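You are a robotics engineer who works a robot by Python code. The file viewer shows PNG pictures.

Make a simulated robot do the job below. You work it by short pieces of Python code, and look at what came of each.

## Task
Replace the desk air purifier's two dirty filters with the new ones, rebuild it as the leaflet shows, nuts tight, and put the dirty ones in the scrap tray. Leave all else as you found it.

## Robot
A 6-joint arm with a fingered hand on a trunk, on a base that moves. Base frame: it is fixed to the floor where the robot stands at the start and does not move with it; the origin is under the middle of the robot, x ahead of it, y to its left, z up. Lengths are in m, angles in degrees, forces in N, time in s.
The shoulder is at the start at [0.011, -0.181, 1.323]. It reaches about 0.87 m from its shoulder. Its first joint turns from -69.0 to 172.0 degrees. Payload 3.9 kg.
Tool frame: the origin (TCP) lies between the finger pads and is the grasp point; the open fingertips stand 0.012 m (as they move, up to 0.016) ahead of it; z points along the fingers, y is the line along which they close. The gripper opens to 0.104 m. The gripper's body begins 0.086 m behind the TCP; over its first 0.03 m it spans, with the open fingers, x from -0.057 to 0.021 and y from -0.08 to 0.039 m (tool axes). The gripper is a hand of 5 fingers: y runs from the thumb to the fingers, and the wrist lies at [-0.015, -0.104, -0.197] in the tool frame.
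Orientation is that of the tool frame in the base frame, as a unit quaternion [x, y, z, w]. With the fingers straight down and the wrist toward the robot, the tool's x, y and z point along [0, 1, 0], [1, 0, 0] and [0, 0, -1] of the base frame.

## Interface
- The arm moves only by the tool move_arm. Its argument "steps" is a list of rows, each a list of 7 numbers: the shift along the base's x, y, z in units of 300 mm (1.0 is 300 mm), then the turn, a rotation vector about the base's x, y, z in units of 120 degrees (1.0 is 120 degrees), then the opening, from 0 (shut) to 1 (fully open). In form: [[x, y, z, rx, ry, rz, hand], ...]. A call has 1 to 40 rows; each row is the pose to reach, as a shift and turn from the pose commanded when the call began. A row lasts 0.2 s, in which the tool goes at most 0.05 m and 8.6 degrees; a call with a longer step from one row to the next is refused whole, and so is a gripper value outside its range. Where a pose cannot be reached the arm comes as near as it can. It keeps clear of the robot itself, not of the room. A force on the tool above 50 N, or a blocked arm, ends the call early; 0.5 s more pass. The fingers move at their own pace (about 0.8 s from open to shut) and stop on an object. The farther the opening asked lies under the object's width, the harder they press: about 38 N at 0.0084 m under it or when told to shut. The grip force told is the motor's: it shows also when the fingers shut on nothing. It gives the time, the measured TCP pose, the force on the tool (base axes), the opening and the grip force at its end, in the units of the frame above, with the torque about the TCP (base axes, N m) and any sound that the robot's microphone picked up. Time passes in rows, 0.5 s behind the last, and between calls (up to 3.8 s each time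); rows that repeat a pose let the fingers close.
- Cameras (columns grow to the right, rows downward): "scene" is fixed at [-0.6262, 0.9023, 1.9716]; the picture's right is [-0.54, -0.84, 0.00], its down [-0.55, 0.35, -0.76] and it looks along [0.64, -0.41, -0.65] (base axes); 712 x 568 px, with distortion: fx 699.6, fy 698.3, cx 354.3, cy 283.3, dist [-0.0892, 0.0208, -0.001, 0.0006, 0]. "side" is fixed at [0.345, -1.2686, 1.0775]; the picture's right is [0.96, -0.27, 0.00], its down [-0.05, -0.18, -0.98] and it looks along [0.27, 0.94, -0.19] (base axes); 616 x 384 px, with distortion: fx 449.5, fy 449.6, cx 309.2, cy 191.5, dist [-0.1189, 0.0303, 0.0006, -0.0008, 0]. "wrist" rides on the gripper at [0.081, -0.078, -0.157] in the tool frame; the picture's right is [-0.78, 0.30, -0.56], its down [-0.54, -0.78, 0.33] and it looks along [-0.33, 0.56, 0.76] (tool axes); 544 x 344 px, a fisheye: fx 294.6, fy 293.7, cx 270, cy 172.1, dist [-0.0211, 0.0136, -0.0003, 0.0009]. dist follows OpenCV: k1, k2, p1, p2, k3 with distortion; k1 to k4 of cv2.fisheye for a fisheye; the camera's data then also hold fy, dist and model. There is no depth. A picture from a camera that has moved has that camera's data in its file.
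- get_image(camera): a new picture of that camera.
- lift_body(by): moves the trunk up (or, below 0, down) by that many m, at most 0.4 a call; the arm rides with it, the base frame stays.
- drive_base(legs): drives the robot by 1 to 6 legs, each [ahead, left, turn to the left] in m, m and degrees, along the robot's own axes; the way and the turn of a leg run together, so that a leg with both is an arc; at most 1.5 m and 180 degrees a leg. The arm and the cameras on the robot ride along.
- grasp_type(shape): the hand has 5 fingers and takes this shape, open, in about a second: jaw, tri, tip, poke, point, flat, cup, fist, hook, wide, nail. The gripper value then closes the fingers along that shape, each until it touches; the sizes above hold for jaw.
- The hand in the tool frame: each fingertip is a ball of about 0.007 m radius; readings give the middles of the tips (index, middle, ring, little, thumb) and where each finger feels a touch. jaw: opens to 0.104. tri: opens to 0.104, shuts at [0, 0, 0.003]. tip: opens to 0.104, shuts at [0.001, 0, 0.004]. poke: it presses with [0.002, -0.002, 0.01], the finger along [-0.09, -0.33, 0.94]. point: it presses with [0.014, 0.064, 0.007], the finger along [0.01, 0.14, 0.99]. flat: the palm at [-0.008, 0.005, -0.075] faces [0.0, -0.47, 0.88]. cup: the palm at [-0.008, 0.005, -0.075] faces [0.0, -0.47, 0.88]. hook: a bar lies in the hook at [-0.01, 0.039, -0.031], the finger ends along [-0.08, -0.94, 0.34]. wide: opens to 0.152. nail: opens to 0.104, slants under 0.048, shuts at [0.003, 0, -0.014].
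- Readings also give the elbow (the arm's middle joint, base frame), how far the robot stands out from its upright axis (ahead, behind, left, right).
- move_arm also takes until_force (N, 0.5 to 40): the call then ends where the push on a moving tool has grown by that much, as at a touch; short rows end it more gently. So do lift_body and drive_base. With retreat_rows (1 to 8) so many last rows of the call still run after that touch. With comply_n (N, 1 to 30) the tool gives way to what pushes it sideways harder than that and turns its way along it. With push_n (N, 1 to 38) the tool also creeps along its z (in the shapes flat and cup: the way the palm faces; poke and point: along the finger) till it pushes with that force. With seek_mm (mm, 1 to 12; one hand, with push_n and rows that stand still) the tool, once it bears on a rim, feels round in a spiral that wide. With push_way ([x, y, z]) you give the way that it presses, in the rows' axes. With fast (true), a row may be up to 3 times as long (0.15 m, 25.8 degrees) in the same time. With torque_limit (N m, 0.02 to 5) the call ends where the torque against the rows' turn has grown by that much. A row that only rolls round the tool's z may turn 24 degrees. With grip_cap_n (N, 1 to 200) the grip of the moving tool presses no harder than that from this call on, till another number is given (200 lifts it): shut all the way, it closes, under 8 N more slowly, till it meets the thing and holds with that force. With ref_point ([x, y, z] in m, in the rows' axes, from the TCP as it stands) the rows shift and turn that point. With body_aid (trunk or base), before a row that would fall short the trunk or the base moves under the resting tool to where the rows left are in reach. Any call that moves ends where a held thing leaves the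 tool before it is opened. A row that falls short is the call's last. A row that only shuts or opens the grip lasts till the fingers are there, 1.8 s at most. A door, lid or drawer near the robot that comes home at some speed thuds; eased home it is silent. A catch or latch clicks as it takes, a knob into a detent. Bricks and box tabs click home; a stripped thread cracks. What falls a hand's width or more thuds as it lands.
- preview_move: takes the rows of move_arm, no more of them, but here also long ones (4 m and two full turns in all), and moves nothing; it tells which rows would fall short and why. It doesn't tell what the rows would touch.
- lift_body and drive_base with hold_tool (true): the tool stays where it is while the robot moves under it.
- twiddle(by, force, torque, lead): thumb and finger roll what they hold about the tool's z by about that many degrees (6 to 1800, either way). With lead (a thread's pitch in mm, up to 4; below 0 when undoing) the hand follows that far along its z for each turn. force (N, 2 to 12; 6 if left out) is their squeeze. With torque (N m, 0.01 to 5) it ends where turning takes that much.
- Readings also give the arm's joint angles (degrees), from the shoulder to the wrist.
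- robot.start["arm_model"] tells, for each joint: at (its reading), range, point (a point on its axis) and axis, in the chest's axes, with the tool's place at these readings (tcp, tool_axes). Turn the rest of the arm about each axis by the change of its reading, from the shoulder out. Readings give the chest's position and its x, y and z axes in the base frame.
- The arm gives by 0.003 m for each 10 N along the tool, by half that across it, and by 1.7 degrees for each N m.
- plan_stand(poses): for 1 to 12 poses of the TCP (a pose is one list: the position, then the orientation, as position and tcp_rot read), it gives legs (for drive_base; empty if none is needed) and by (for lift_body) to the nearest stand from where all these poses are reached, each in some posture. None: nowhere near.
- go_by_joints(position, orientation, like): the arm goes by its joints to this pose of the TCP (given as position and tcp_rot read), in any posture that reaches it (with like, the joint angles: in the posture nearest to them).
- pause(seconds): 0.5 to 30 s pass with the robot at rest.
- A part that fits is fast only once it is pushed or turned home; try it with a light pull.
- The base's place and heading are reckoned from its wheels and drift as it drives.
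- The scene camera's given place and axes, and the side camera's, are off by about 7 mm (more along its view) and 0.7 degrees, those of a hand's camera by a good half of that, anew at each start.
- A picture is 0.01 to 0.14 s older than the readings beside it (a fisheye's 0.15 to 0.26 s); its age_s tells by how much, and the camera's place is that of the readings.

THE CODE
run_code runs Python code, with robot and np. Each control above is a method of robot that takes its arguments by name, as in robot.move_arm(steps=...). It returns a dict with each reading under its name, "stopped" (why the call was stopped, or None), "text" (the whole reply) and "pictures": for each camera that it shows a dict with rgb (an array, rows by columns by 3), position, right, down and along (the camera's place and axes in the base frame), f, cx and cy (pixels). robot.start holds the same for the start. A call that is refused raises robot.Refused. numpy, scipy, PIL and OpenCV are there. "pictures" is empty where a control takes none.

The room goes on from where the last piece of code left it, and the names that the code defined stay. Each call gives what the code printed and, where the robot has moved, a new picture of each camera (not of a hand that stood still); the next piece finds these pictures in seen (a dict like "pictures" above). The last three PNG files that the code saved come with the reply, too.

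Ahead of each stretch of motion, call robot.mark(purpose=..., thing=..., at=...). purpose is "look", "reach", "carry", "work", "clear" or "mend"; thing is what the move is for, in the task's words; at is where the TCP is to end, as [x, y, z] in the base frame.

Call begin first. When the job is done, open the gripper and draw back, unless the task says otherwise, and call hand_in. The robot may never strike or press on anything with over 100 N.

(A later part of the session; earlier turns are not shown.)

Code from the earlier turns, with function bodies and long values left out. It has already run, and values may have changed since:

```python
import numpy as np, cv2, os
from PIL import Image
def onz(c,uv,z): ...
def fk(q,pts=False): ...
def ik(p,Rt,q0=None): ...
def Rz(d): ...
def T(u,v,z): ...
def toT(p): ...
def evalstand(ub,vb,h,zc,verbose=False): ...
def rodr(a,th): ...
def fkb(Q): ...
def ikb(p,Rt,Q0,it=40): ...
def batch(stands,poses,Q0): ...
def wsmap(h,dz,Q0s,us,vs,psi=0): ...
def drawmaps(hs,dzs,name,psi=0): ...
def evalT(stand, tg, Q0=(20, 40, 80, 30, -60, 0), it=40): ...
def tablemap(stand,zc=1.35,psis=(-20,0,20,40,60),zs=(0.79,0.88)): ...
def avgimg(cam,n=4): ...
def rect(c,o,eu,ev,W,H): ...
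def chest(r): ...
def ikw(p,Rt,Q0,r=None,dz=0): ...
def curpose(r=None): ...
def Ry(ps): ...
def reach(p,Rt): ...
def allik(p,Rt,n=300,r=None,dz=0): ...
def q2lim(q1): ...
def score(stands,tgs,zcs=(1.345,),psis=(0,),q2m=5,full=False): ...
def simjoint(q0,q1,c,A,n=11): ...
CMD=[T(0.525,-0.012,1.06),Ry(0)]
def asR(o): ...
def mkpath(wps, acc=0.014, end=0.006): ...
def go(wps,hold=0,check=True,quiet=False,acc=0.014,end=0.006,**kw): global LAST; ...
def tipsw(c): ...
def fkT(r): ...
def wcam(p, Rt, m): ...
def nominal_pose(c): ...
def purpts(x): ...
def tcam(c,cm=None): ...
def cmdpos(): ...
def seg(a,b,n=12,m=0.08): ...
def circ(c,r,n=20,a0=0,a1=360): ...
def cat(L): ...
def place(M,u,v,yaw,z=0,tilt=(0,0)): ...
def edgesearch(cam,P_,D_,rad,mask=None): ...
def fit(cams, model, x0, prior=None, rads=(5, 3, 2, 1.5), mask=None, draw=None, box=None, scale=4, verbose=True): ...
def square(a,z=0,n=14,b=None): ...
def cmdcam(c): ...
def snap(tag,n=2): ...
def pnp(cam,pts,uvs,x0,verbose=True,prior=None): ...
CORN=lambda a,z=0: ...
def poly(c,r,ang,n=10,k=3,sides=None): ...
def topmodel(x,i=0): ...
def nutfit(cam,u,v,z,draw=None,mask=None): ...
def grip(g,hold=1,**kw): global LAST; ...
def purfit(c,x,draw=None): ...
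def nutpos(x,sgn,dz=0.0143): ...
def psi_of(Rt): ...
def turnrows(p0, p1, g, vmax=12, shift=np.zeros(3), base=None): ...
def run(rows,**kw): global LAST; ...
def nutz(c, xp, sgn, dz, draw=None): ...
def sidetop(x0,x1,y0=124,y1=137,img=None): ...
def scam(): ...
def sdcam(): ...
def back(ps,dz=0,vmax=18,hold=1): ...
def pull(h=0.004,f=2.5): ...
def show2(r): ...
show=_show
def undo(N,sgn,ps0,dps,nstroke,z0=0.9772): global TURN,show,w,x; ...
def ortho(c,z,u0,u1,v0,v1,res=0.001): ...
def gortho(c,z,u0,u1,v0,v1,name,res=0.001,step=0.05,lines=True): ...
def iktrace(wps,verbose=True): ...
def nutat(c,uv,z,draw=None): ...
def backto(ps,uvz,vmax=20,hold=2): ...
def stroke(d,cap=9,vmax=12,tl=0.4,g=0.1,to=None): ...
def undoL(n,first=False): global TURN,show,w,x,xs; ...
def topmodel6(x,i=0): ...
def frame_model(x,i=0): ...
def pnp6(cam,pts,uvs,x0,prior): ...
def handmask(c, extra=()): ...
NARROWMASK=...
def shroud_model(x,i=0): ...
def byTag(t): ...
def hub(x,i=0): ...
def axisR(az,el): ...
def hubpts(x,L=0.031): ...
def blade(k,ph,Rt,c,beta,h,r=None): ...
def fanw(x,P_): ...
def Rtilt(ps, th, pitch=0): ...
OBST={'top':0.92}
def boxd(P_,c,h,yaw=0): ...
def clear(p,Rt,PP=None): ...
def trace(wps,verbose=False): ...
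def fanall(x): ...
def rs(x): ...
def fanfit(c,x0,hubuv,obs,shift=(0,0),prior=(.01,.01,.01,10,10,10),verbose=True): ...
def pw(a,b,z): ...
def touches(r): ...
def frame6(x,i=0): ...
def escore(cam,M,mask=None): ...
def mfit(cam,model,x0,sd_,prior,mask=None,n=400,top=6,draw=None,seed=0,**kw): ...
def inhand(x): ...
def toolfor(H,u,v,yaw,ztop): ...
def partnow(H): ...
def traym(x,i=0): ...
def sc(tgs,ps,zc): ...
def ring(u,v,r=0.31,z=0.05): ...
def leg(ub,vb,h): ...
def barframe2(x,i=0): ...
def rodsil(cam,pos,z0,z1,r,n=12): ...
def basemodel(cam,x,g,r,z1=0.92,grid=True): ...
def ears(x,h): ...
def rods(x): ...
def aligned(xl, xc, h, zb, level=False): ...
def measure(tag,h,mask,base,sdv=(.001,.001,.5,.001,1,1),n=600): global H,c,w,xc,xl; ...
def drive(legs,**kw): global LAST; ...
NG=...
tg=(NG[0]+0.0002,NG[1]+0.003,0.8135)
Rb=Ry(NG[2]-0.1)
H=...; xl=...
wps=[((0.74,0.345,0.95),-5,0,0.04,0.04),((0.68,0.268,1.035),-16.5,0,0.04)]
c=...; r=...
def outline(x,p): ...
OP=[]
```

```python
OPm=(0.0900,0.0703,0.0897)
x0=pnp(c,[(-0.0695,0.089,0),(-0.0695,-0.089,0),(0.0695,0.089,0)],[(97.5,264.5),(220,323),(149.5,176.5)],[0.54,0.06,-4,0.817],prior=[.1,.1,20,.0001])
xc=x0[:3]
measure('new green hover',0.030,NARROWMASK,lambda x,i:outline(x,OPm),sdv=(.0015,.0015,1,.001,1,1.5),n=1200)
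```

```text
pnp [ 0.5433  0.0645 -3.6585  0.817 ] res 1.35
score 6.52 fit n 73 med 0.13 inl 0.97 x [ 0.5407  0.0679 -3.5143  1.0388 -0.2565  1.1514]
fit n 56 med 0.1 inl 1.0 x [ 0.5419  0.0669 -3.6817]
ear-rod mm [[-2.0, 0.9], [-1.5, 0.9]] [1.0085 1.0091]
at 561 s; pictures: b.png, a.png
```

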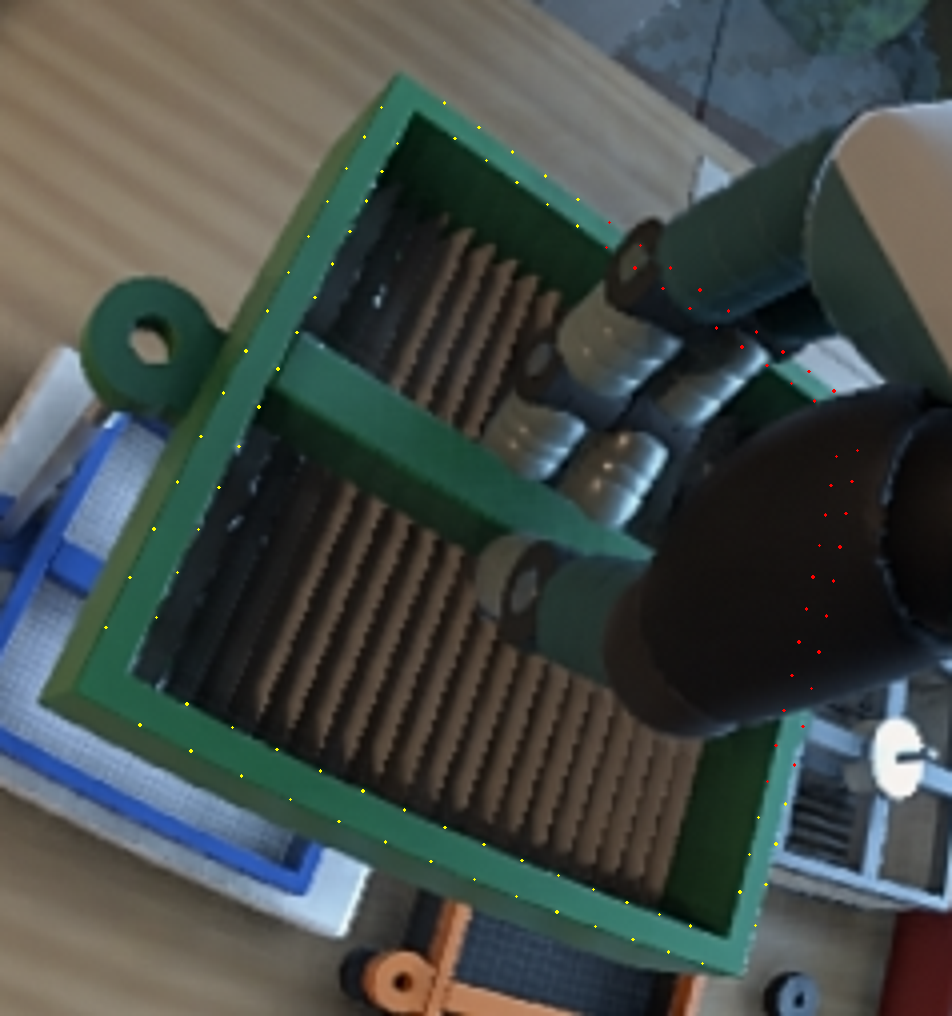

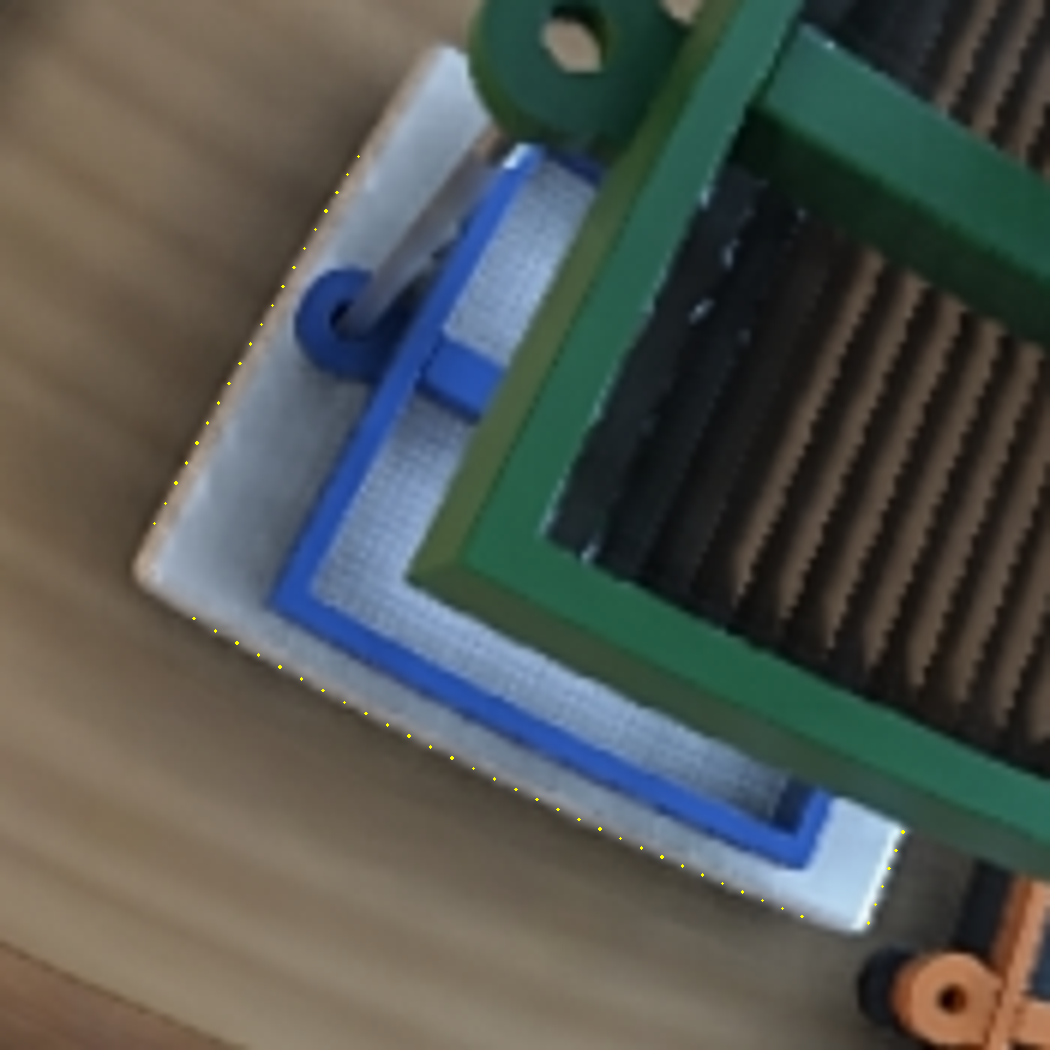

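```python
PC=xc[:2].copy(); PY=xc[2]
pt,Rt_=aligned(xl,xc,0.030,0.983,level=True)
r=go([(pt,Rt_,0,0.012)],hold=2,end=0.003)
measure('new green hover2',0.030,NARROWMASK,lambda x,i:outline(x,OPm))
```

```text
TCP(table) [0.543  0.0693 1.0103] rot [ 0.03 -1.4  -3.38] {'t': 562.3, 'stopped': None, 'contact_force': [0.8, 0.5, -0.5], 'wrist_torque': [0.02, -0.01, -0.03], 'gripper_width': 0.0086, 'gripper_force': 14.4, 'joint angles': [29.3, -2.8, 0.0, 93.4, -23.6, -89.4, 29.0]}
    ['mean force: [0.11, 0.4, -0.64]', 'touch: [[0.0087, 0.0063, 0.0045], [-0.0079, 0.0065, 0.0032], -, -, [0.0009, -0.0064, 0.0027]]', "joints allow a turn about the tool's z of: [70.0, -130.0]"]
    cmd [0.5423 0.0693 1.0094] rows 5
score 6.6 fit n 73 med 0.14 inl 0.97 x [ 0.5418  0.067  -3.5755  1.0133 -0.1653  0.0998]
fit n 56 med 0.12 inl 0.96 x [ 0.5427  0.0676 -3.6283]
ear-rod mm [[-1.0, -0.7], [-0.9, -0.7]] [0.9831 0.9835]
at 562 s; pictures: scene, wrist, side, b.png, a.png
```

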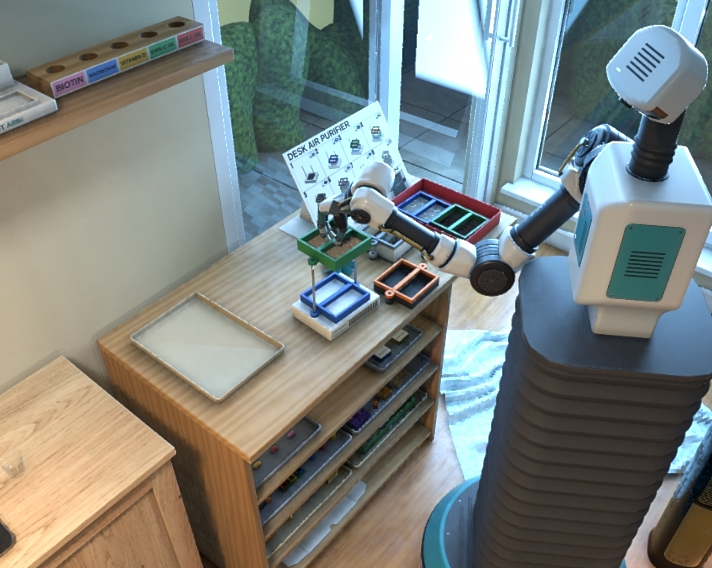

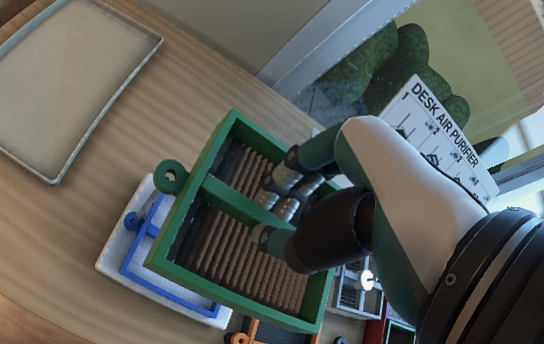

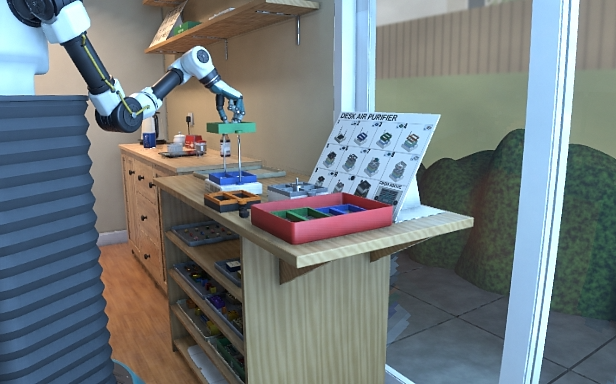

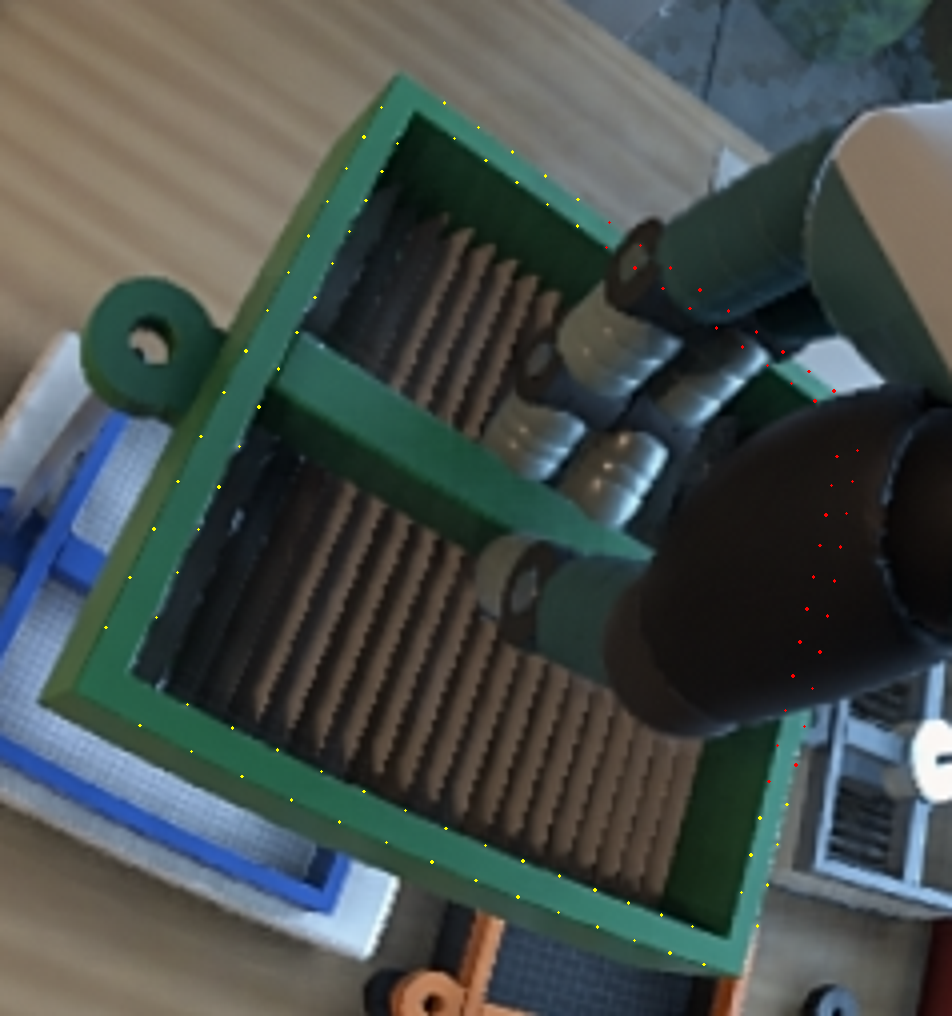

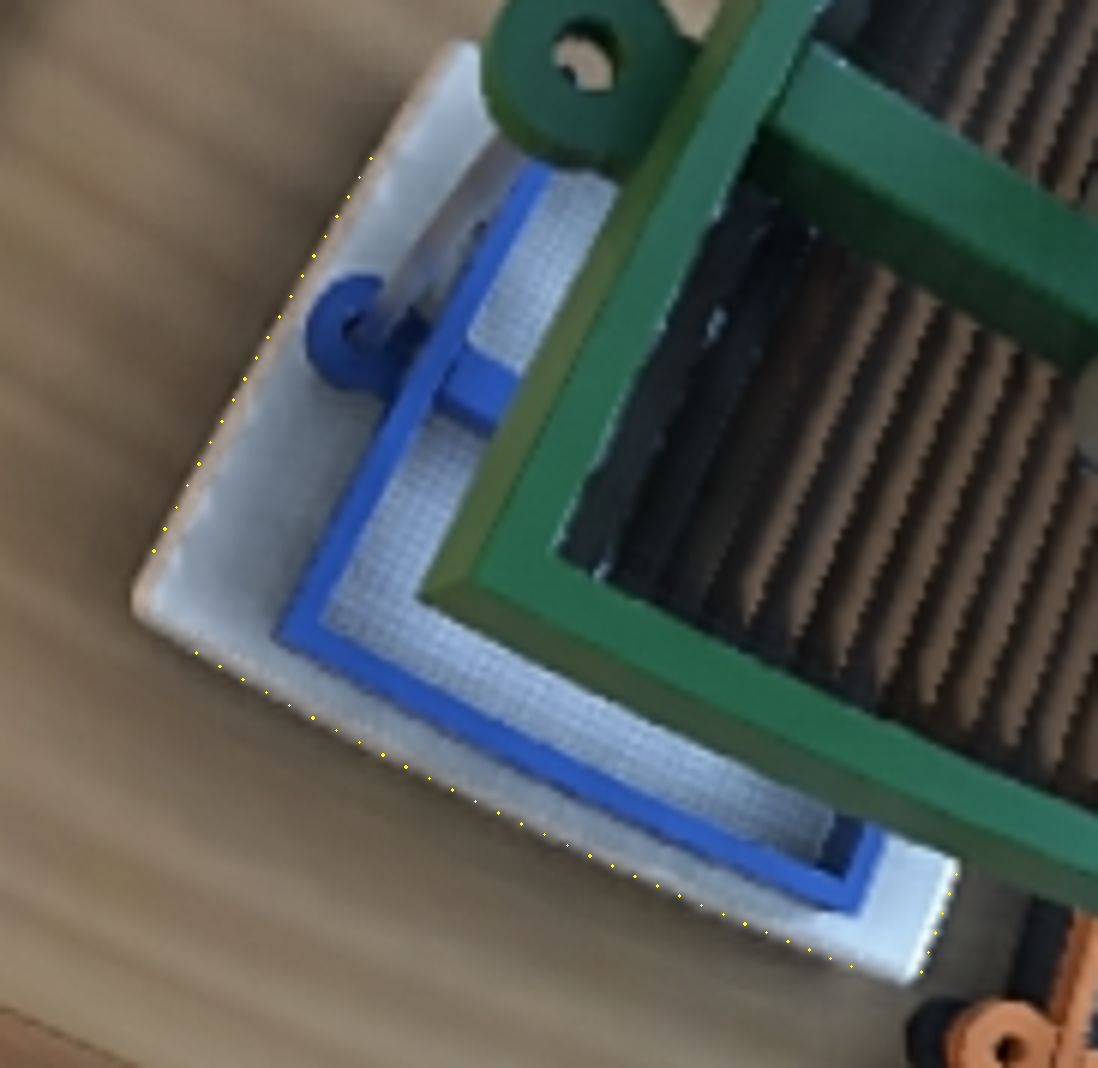

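```python
def insert(xl,xc,h,zseat,g,uf=5,ztop=0.978):
    pa,Ra_=aligned(xl,xc,h,ztop+0.002); pb,_=aligned(xl,xc,h,ztop-0.012); pc_,_=aligned(xl,xc,h,zseat+0.007); pd_,_=aligned(xl,xc,h,zseat-0.006)
    wps=[(pa,Ra_,g,0.002,0.0005),(pb,Ra_,g,0.003,0.002),(pc_,Ra_,g,0.02,0.003),(pd_,Ra_,g,0.0025)]
    r=go(wps,until_force=uf,end=0.0025); print(touches(r),'part',partnow(H)); return r
xc=np.array([0.5425,0.0674,-3.65])
r=insert(xl,xc,0.030,0.842,0)
w=snap('new green in'); xl=mfit(w['cam'],frame6,partnow(H),[.001,.001,.5,.001,1,1],[.01,.01,5,.01,5,5],NARROWMASK,n=400,draw='b.png')
```

```text
TCP(table) [0.5425 0.0693 0.8682] rot [ 0.03 -1.4  -3.38] {'t': 569.8, 'stopped': "stopped in row 17: the force on the tool changed by as much as was asked; the commanded pose now lies on the row's line, as far along as the tool got", 'contact_force': [0.5, 0.0, 1.1], 'wrist_torque': [-0.01, 0.02, 0.0], 'gripper_width': 0.0087, 'gripper_force': 13.8, 'joint angles': [21.4, -2.1, 0.0, 77.2, -25.0, -67.2, 38.7]}
    ['touch: [[0.0087, 0.0054, 0.0032], [-0.0083, 0.0052, 0.0042], -, -, [0.0001, -0.0061, 0.0033]]', "joints allow a turn about the tool's z of: [80.0, -120.0]", "stopped in row 17: the force on the tool changed by as much as was asked; the commanded pose now lies on the row's line, as far along as the tool got"]
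    cmd [0.5431 0.0698 0.868 ] rows 17
[('I', [0.5491, 0.0782, 0.865], 'ball z 0.8648'), ('M', [0.5478, 0.0612, 0.8639], 'ball z 0.8646'), ('T', [0.537, 0.0703, 0.8646], 'ball z 0.8648')] part [ 0.5426  0.0676 -3.65    0.872  -0.1653  0.0998]
score 6.74 fit n 72 med 0.13 inl 0.99 x [ 0.5422  0.0672 -3.7978  0.8721  0.264   0.4108]
at 570 s; pictures: scene, wrist, side, b.png
```

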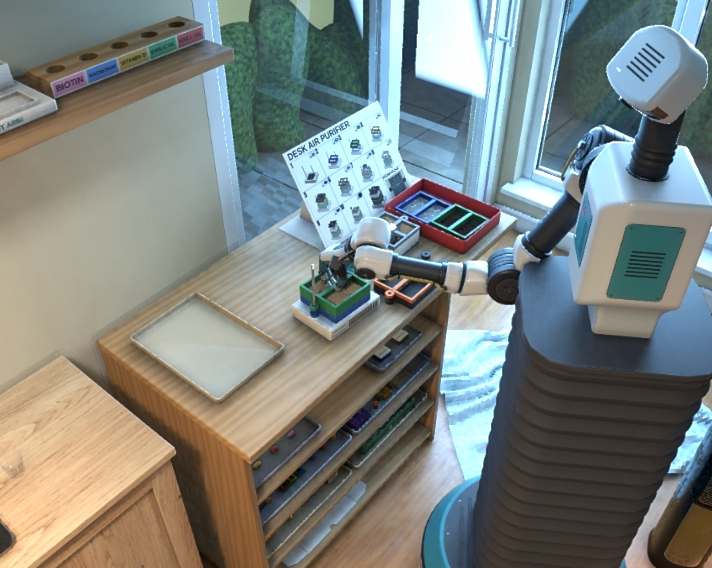

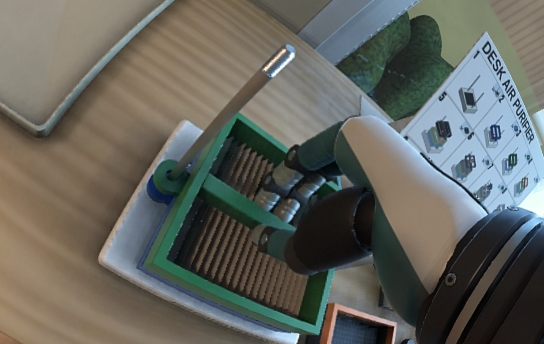

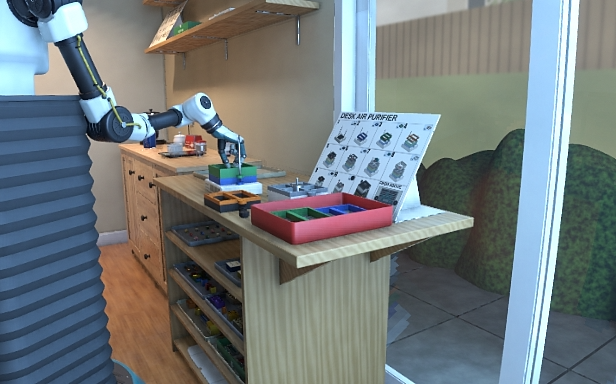

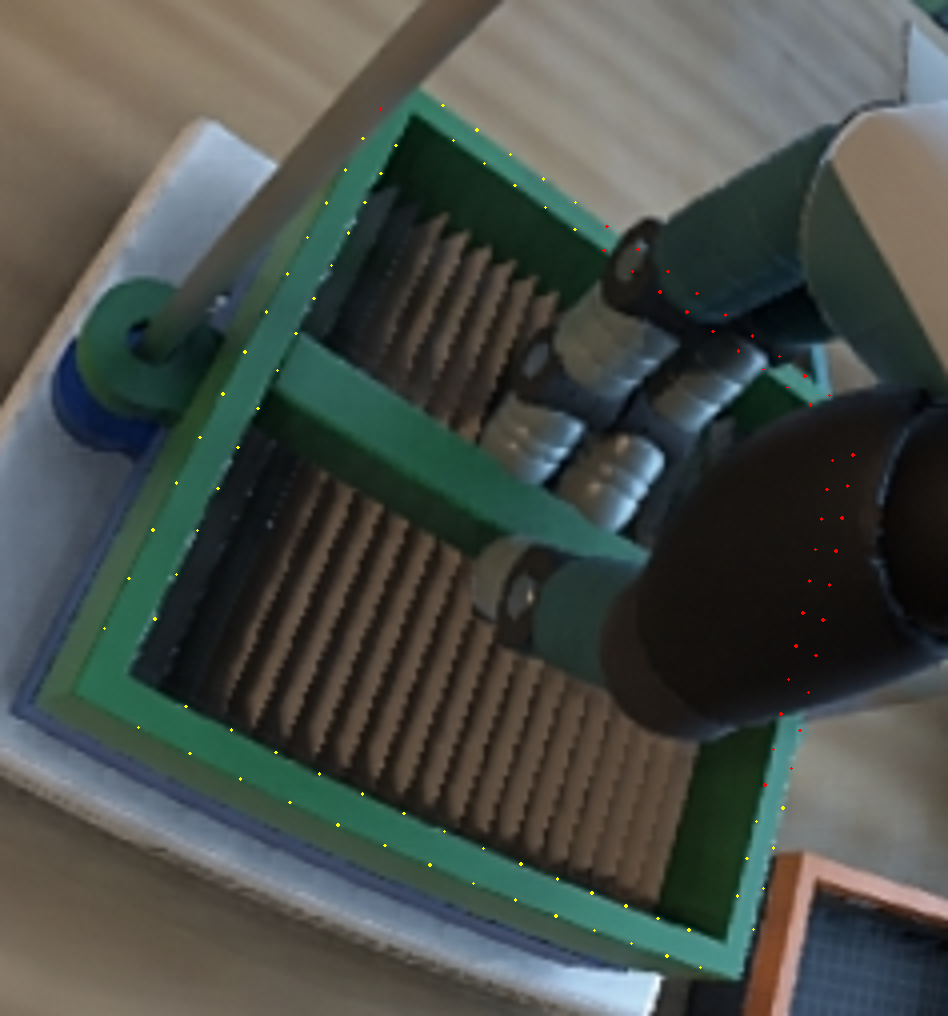

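```python
p0=toT(CMD[0]); Rn=CMD[1].copy()
robot.mark(purpose='clear',thing='new green filter',at=list(T(p0[0],p0[1],0.99)))
r=grip(0.3,1)
OBST['top']=0.873
wps=[((p0[0],p0[1],1.0),Rn,0.3,0.04,0.03),((0.505,0.0,1.005),-2,0.3,0.04,0.03),((0.468,-0.105,0.96),-0.3,0.3,0.045,0.04),((0.4606,-0.118,0.843),-0.3,0.3,0.04)]
tr=trace(wps,True)
robot.mark(purpose='reach',thing='orange gasket',at=list(T(0.4606,-0.118,0.8135)))
r=go(wps,hold=2,end=0.005)
w=snap('above orange 2'); c=w['cam']
xo=mfit(c,barframe2,[0.4604,-0.121,-0.2,0.814],[.002,.002,.7,.001],[.01,.01,5,.005],NARROWMASK,n=800,draw='b.png')
```

```text
TCP(table) [0.5435 0.0692 0.869 ] rot [ 0.03 -1.4  -3.38] {'t': 571.3, 'stopped': None, 'contact_force': [-0.5, 0.0, 0.0], 'wrist_torque': [-0.05, 0.03, -0.03], 'gripper_width': 0.0321, 'gripper_force': 0.1, 'joint angles': [21.3, -2.1, 0.0, 77.2, -25.0, -67.2, 38.7]}
    ['mean force: [-0.09, -0.08, 0.51]', "joints allow a turn about the tool's z of: [80.0, -120.0]"]
   tips [[0.0091, 0.0229, 0.0036], [-0.0086, 0.023, 0.004], [-0.025, -0.0061, -0.0575], [-0.0364, -0.0077, -0.0622], [-0.0004, -0.0248, 0.002]]
[0.543 0.07  0.882] [ 22.  -2.  79. -24. -69.  38.] 0.117 rodR 0.013
[0.543 0.07  0.909] [ 23.  -2.  82. -23. -74.  36.] 0.121 rodR 0.015
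[0.543 0.07  0.946] [ 25.  -2.  87. -23. -80.  33.] 0.124 rodR 0.018
[0.542 0.068 0.984] [ 27.  -2.  91. -23. -86.  31.] 0.125 rodR 0.043
[0.528 0.041 1.002] [ 25.   1.  99. -19. -91.  29.] 0.118 rodR 0.051
[0.51  0.007 1.003] [ 20.   6. 107. -14. -95.  28.] 0.105 rodR 0.056
[ 0.495 -0.03   0.992] [ 14.  12. 113.  -8. -95.  31.] 0.092 rodR 0.057
[ 0.481 -0.067  0.976] [  5.  21. 118.  -0. -92.  37.] 0.078 rodR 0.067
[ 0.47  -0.099  0.952] [ -3.  29. 120.   5. -86.  43.] 0.07 rodR 0.085
[ 0.465 -0.11   0.915] [ -8.  29. 116.   4. -78.  44.] 0.079 rodR 0.094
[ 0.463 -0.114  0.88 ] [ -9.  26. 111.   2. -72.  43.] 0.092 rodR 0.098
[ 0.461 -0.117  0.855] [-10.  25. 108.   0. -68.  43.] 0.101 R3 0.081
[ 0.461 -0.118  0.843] [-10.  24. 106.  -1. -66.  43.] 0.105 R3 0.073
ik: rows 13 err 0.0000 s 0.070 dq 9 q2 -2..29 {'rodL': 0.041, 'rodR': 0.013, 'pur': 0.037, 'table': 0.087, 'R3': 0.073, 'tray': 0.166, 'leaf': 0.246}
TCP(table) [ 0.4611 -0.1167  0.8429] rot [ 0.07 -0.09 -0.35] {'t': 575.3, 'stopped': None, 'contact_force': [-0.2, -0.1, -0.5], 'wrist_torque': [0.04, -0.01, -0.02], 'gripper_width': 0.0321, 'gripper_force': 0.1, 'joint angles': [-10.3, 23.0, 0.0, 106.4, -1.7, -66.0, 42.8]}
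    ['mean force: [0.18, -0.11, -0.27]', "joints allow a turn about the tool's z of: [100.0, -140.0]"]
    cmd [ 0.4606 -0.118   0.843 ] rows 15
score 7.36 fit n 72 med 0.1 inl 1.0 x [ 0.4601 -0.1213 -0.4349  0.8147]
at 575 s; pictures: scene, wrist, side, b.png
```

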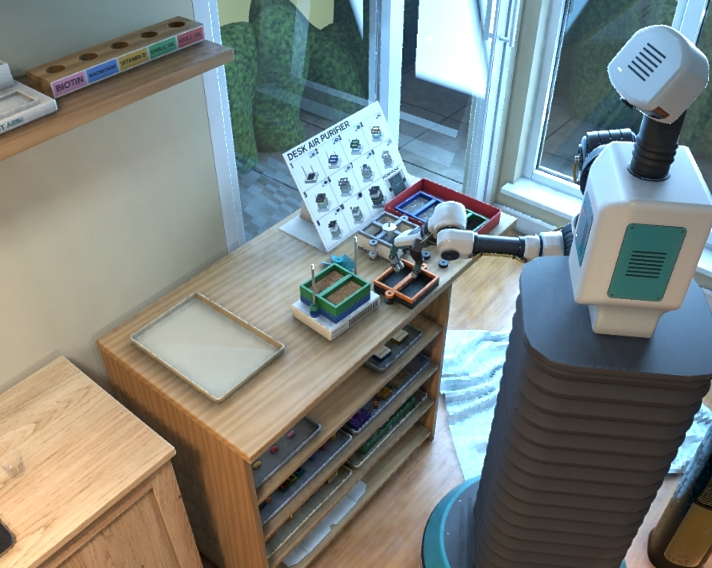

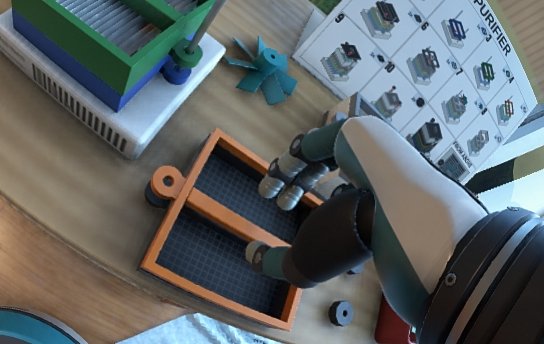

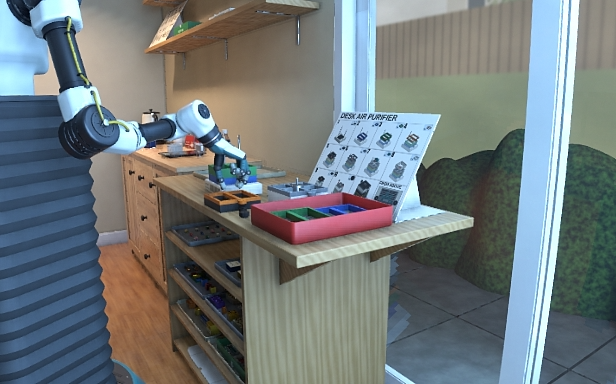

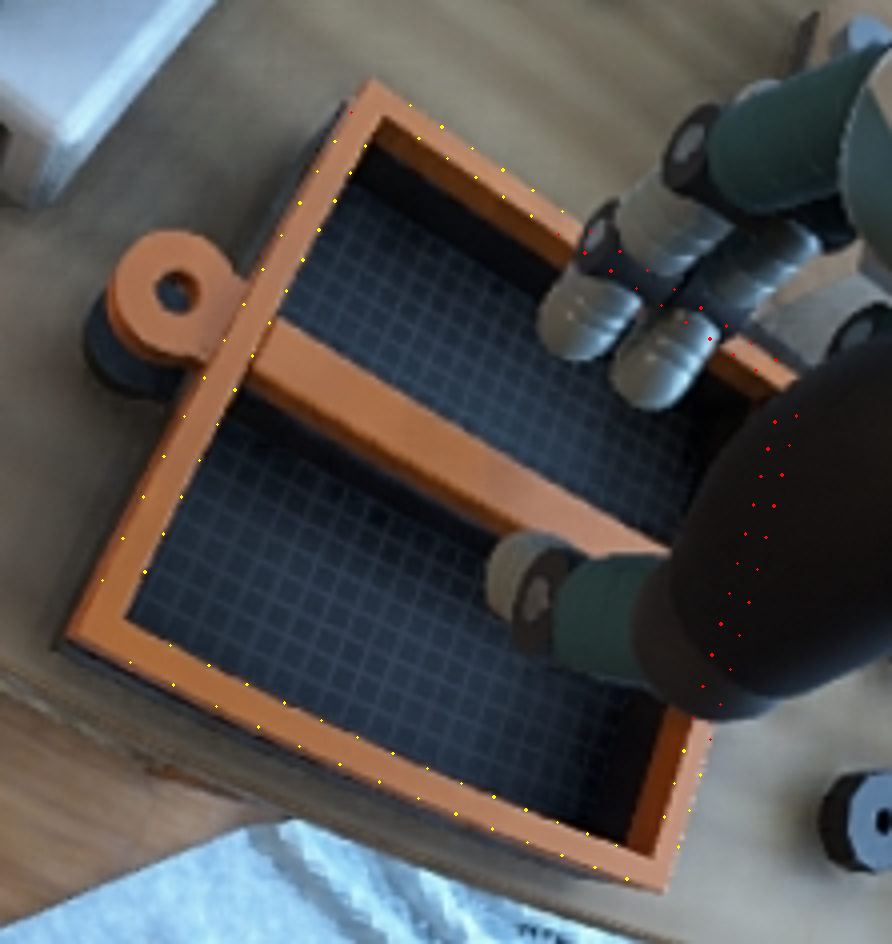

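```python
tg=(xo[0]+0.0003,xo[1]+0.0025,0.8132); Rb=Ry(xo[2])
r=go([(tg,Rb,0.28,0.012)],hold=0,end=0.004,until_force=3)
if r and r['stopped'] is None:
    r=grip(0.0,2,grip_cap_n=12); print(touches(r))
    w=snap('orange gripped 2')
    xl=mfit(w['cam'],frame6,[*xo,0,0],[.001,.001,.5,.001,.5,.5],[.01,.01,5,.01,5,5],NARROWMASK,n=500,draw='b.png')
    H=inhand(xl); print('rel',xl[[0,1,3]]-toT(CMD[0]))
```

```text
TCP(table) [ 0.4608 -0.1179  0.8125] rot [ 0.07 -0.09 -0.35] {'t': 577.0, 'stopped': None, 'contact_force': [0.0, 0.6, -0.6], 'wrist_torque': [0.01, -0.01, -0.02], 'gripper_width': 0.0302, 'gripper_force': 0.0, 'joint angles': [-10.1, 20.9, 0.0, 101.1, -3.5, -60.8, 42.5]}
    ["joints allow a turn about the tool's z of: [110.0, -160.0]"]
    cmd [ 0.4604 -0.1188  0.8132] rows 3
TCP(table) [ 0.4608 -0.1179  0.8127] rot [ 0.2  -0.28 -0.35] {'t': 578.9, 'stopped': None, 'contact_force': [0.1, -0.1, 0.3], 'wrist_torque': [0.03, 0.01, -0.03], 'gripper_width': 0.0072, 'gripper_force': 12.3, 'joint angles': [-10.2, 20.9, 0.0, 101.1, -3.6, -60.8, 42.5]}
    ['mean force: [-0.22, -0.07, 0.22]', 'touch: [[0.0087, 0.004, 0.0042], [-0.0088, 0.004, 0.003], -, -, [0.0004, -0.0082, 0.0031]]', "joints allow a turn about the tool's z of: [110.0, -160.0]"]
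   tips [[0.0092, 0.0094, 0.0039], [-0.009, 0.0086, 0.0031], [-0.025, -0.0078, -0.0624], [-0.0362, -0.0078, -0.068], [0.0005, -0.0122, 0.0029]]
[('I', [0.4645, -0.1101, 0.809], 'ball z 0.8093'), ('M', [0.4644, -0.1276, 0.8102], 'ball z 0.8101'), ('T', [0.4523, -0.1183, 0.8101], 'ball z 0.8103')]
score 7.31 fit n 73 med 0.09 inl 0.99 x [ 0.4579 -0.1211 -0.3062  0.8153 -0.2326  0.178 ]
rel [-0.0026 -0.0023  0.0021]
at 579 s; pictures: scene, wrist, side, b.png
```

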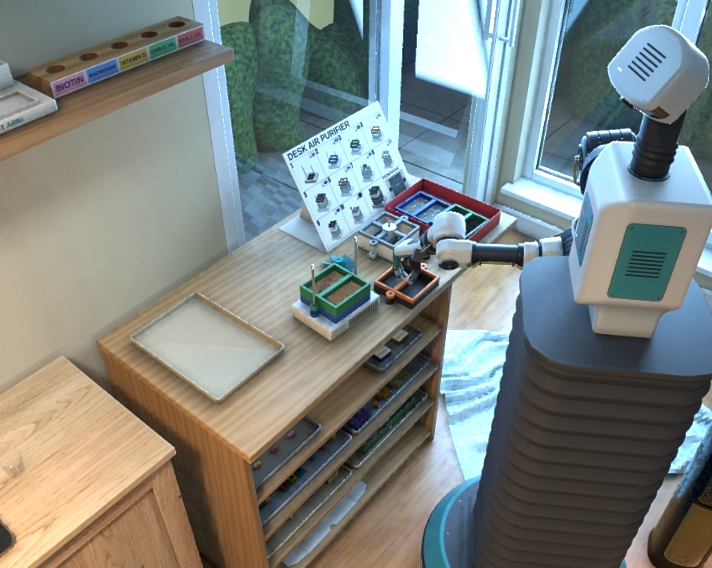

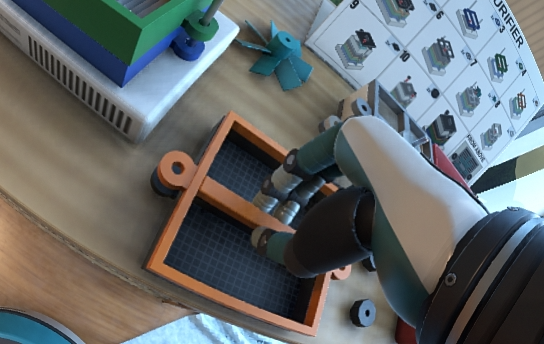

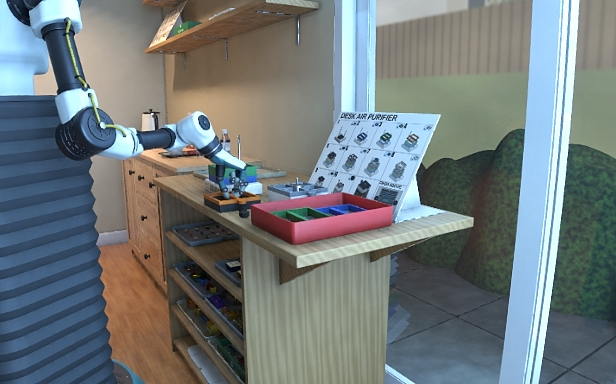

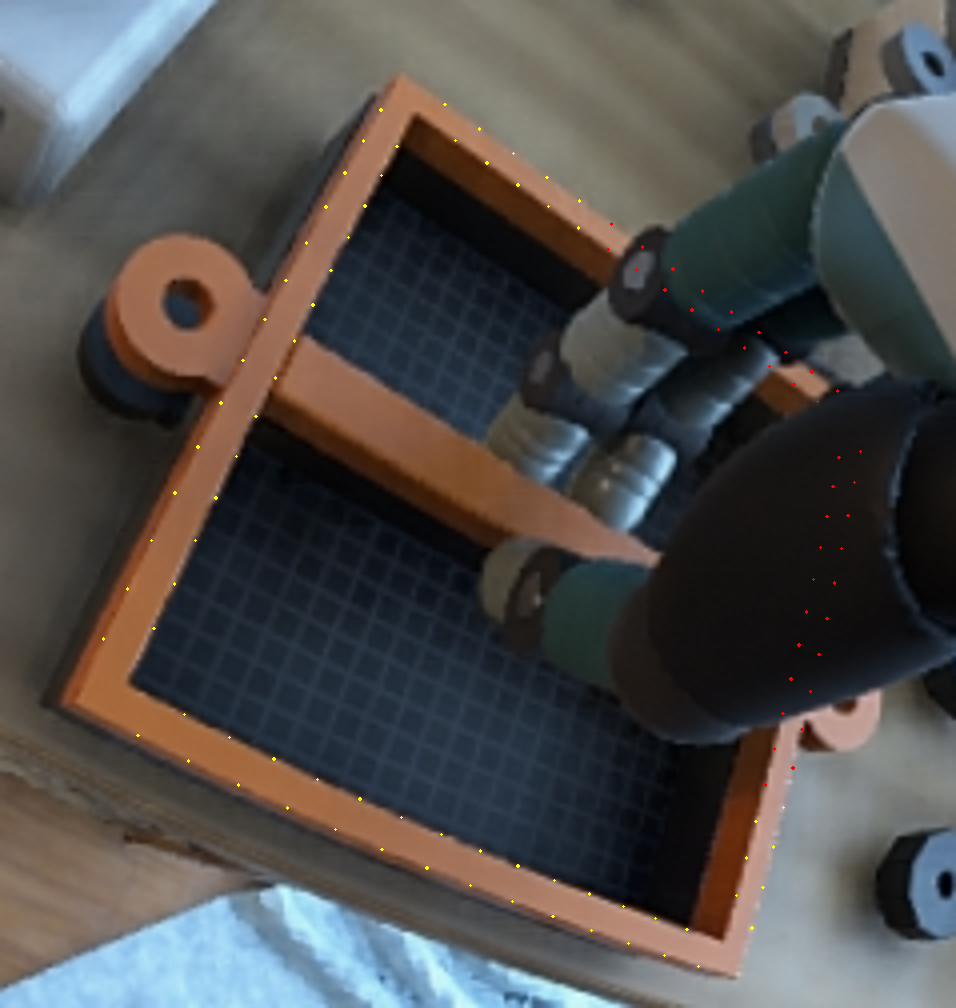

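```python
robot.mark(purpose='carry',thing='orange gasket',at=list(T(PC[0],PC[1]+0.002,0.88)))
xc=np.array([0.5423,0.0672,-3.68]); PC=xc[:2].copy(); PY=xc[2]
pt,Rt_=aligned(xl,xc,0.010,0.985,level=True)
wps=[((tg[0],tg[1],0.835),Rb,0,0.012,0.005),((tg[0]+0.003,tg[1]+0.005,0.985),Rb,0,0.04,0.025),((0.49,-0.05,1.004),-2,0,0.035,0.02),((pt[0]-0.002,pt[1]-0.006,1.003),Rt_,0,0.035,0.006),(pt,Rt_,0,0.006)]
tr=trace(wps,True)
r=go(wps,hold=2,end=0.003)
print(touches(r))
measure('orange hover',0.010,NARROWMASK,lambda x,i:outline(x,OPm),sdv=(.0015,.0015,1,.001,1.5,2),n=1200)
```

```text
[ 0.46  -0.119  0.824] [-10.  22. 102.  -2. -62.  43.] 0.111 R3 0.063
[ 0.461 -0.119  0.837] [-10.  23. 105.  -1. -64.  43.] 0.108 R3 0.07
[ 0.461 -0.118  0.862] [-10.  25. 109.   0. -69.  43.] 0.099 R3 0.086
[ 0.462 -0.117  0.898] [-10.  28. 114.   3. -75.  45.] 0.084 rodR 0.102
[ 0.462 -0.115  0.936] [ -8.  32. 120.   7. -81.  46.] 0.068 rodR 0.101
[ 0.464 -0.112  0.974] [ -6.  36. 124.  10. -87.  48.] 0.055 rodR 0.107
[ 0.475 -0.086  0.993] [  3.  27. 122.   5. -94.  41.] 0.065 rodR 0.094
[ 0.487 -0.056  1.002] [ 10.  18. 117.  -2. -97.  34.] 0.079 rodR 0.078
[ 0.501 -0.026  1.004] [ 16.  11. 112.  -9. -96.  31.] 0.093 rodR 0.067
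[0.516 0.005 1.004] [ 21.   6. 105. -14. -94.  29.] 0.107 rodR 0.058
[0.53  0.035 1.003] [ 25.   2.  99. -18. -92.  29.] 0.118 rodR 0.052
[0.54  0.057 1.003] [ 28.  -0.  93. -21. -90.  30.] 0.124 rodR 0.056
[0.544 0.066 0.998] [ 29.  -1.  91. -22. -88.  30.] 0.126 rodR 0.055
[0.545 0.069 0.993] [ 29.  -2.  90. -22. -87.  31.] 0.126 rodR 0.052
ik: rows 14 err 0.0000 s 0.055 dq 9 q2 -2..36 {'rodL': 0.086, 'rodR': 0.052, 'pur': 0.111, 'table': 0.068, 'R3': 0.063, 'tray': 0.16, 'leaf': 0.237}
TCP(table) [0.5432 0.0681 0.9937] rot [ 0.3  -0.21 -3.54] {'t': 583.0, 'stopped': None, 'contact_force': [-0.5, -0.6, -1.0], 'wrist_torque': [0.01, -0.04, 0.03], 'gripper_width': 0.0056, 'gripper_force': 11.7, 'joint angles': [28.7, -2.2, 0.0, 91.6, -22.6, -88.2, 30.2]}
    ['mean force: [-0.14, -0.11, -0.51]', 'touch: [[0.0092, 0.0041, 0.0042], [-0.0096, 0.0056, 0.0041], -, -, [-0.0002, -0.0081, 0.0034]]', "joints allow a turn about the tool's z of: [80.0, -130.0]"]
    cmd [0.545  0.0694 0.9929] rows 16
[('I', [0.5497, 0.0783, 0.9887], 'ball z 0.9886'), ('M', [0.55, 0.0594, 0.9888], 'ball z 0.9892'), ('T', [0.5369, 0.0697, 0.9894], 'ball z 0.9899')]
score 6.51 fit n 73 med 0.16 inl 0.9 x [ 0.5425  0.067  -1.189   0.9948  0.149   0.8475]
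fit n 56 med 0.06 inl 0.98 x [ 0.5427  0.0676 -3.8073]
ear-rod mm [[-3.6, -0.4], [3.0, -0.7]] [0.985  0.9846]
at 583 s; pictures: scene, wrist, side, b.png, a.png
```

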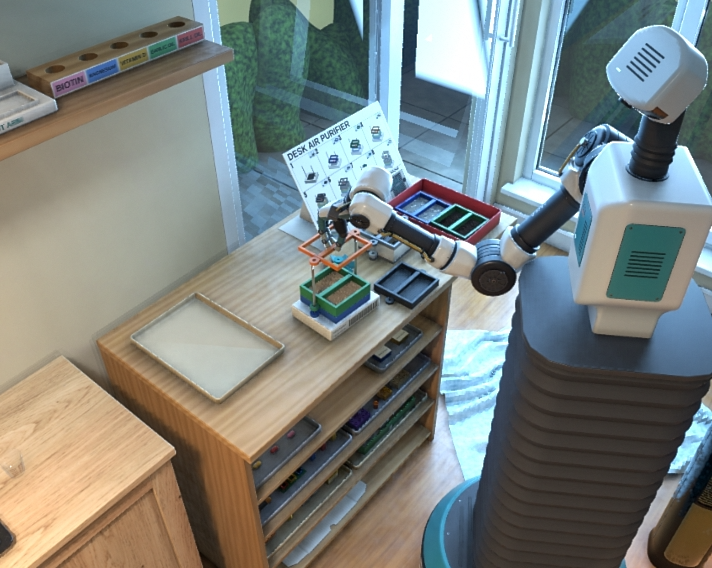

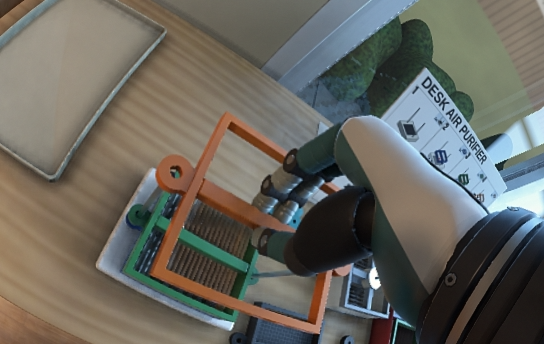

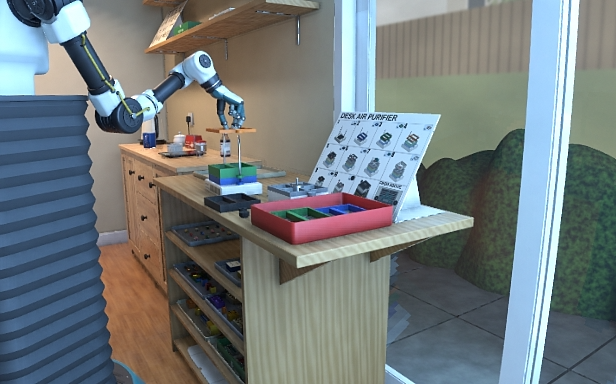

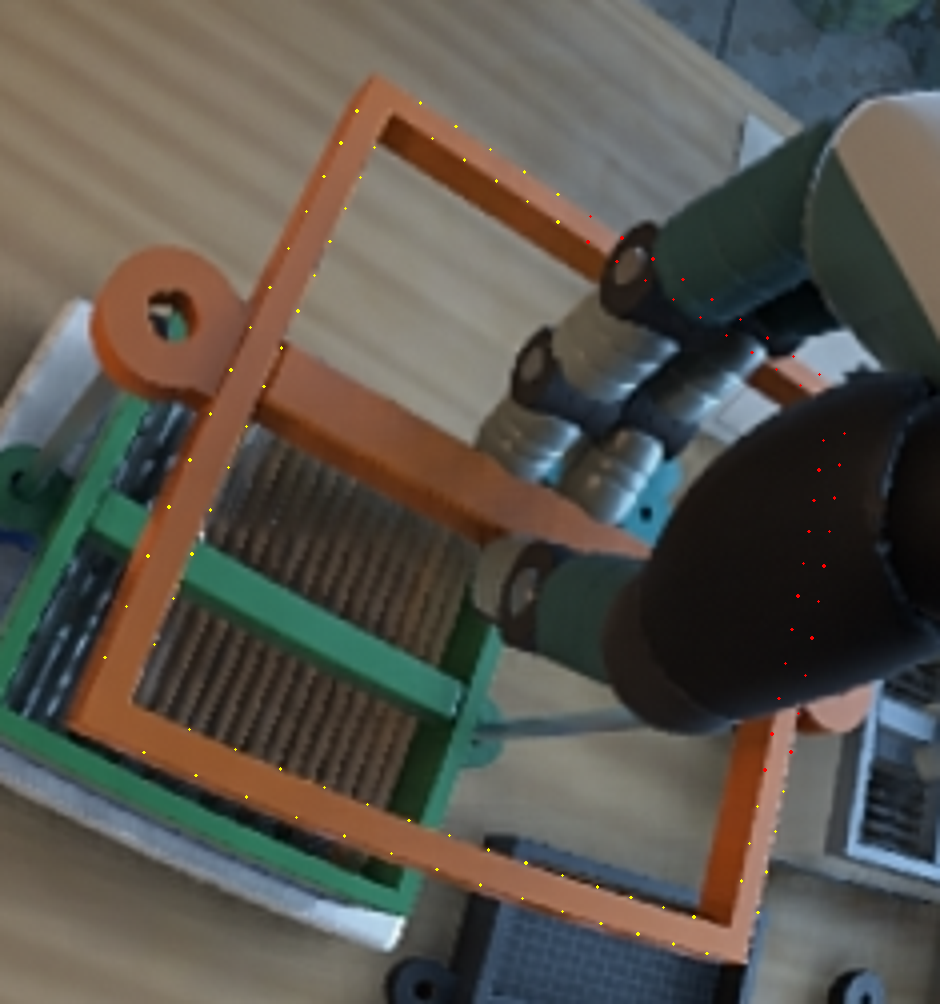

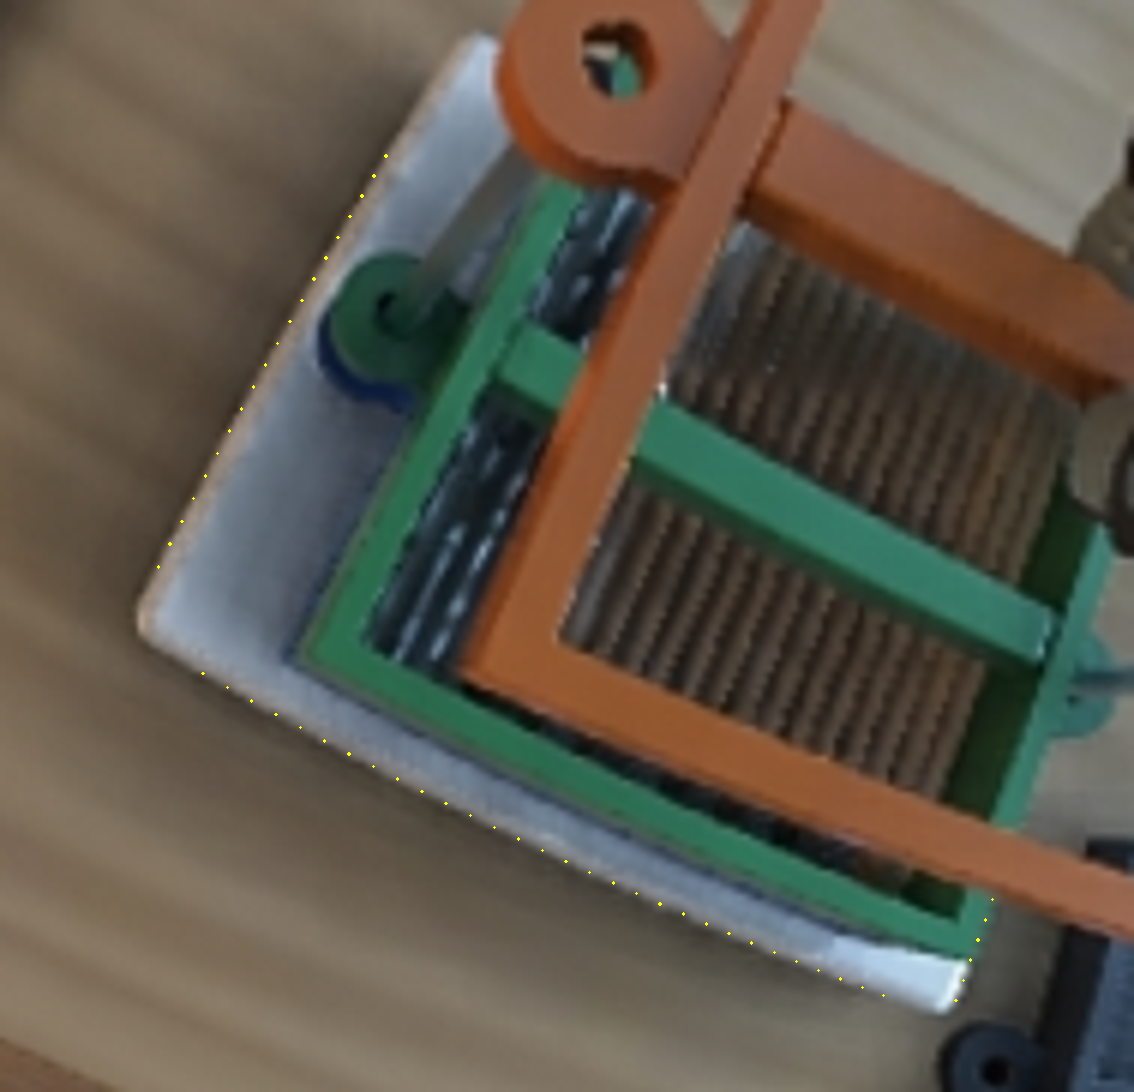

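```python
xc[2]=-3.72
pt,Rt_=aligned(xl,xc,0.010,0.982,level=False)
r=go([(pt,Rt_,0,0.006)],hold=2,end=0.003)
measure('orange hover2',0.010,NARROWMASK,lambda x,i:outline(x,OPm))
```

```text
TCP(table) [0.5449 0.0687 0.9899] rot [ 0.35  0.11 -6.32] {'t': 584.1, 'stopped': None, 'contact_force': [0.7, 0.2, -0.1], 'wrist_torque': [-0.01, 0.01, -0.02], 'gripper_width': 0.0056, 'gripper_force': 12.3, 'joint angles': [29.2, -2.8, 0.0, 89.9, -24.5, -88.2, 32.9]}
    ['mean force: [0.18, -0.41, -0.49]', 'touch: [[0.0095, 0.0042, 0.0036], [-0.009, 0.0055, 0.0037], -, -, [-0.0003, -0.0086, 0.003]]', "joints allow a turn about the tool's z of: [80.0, -150.0]"]
    cmd [0.5454 0.0698 0.9901] rows 5
score 6.68 fit n 73 med 0.11 inl 0.88 x [ 0.5428  0.0676 -3.8347  0.9919  0.0292  0.5267]
fit n 55 med 0.11 inl 0.93 x [ 0.5436  0.0672 -3.7514]
ear-rod mm [[-0.7, 0.4], [-0.9, 0.4]] [0.9819 0.9819]
at 584 s; pictures: scene, wrist, side, b.png, a.png
```

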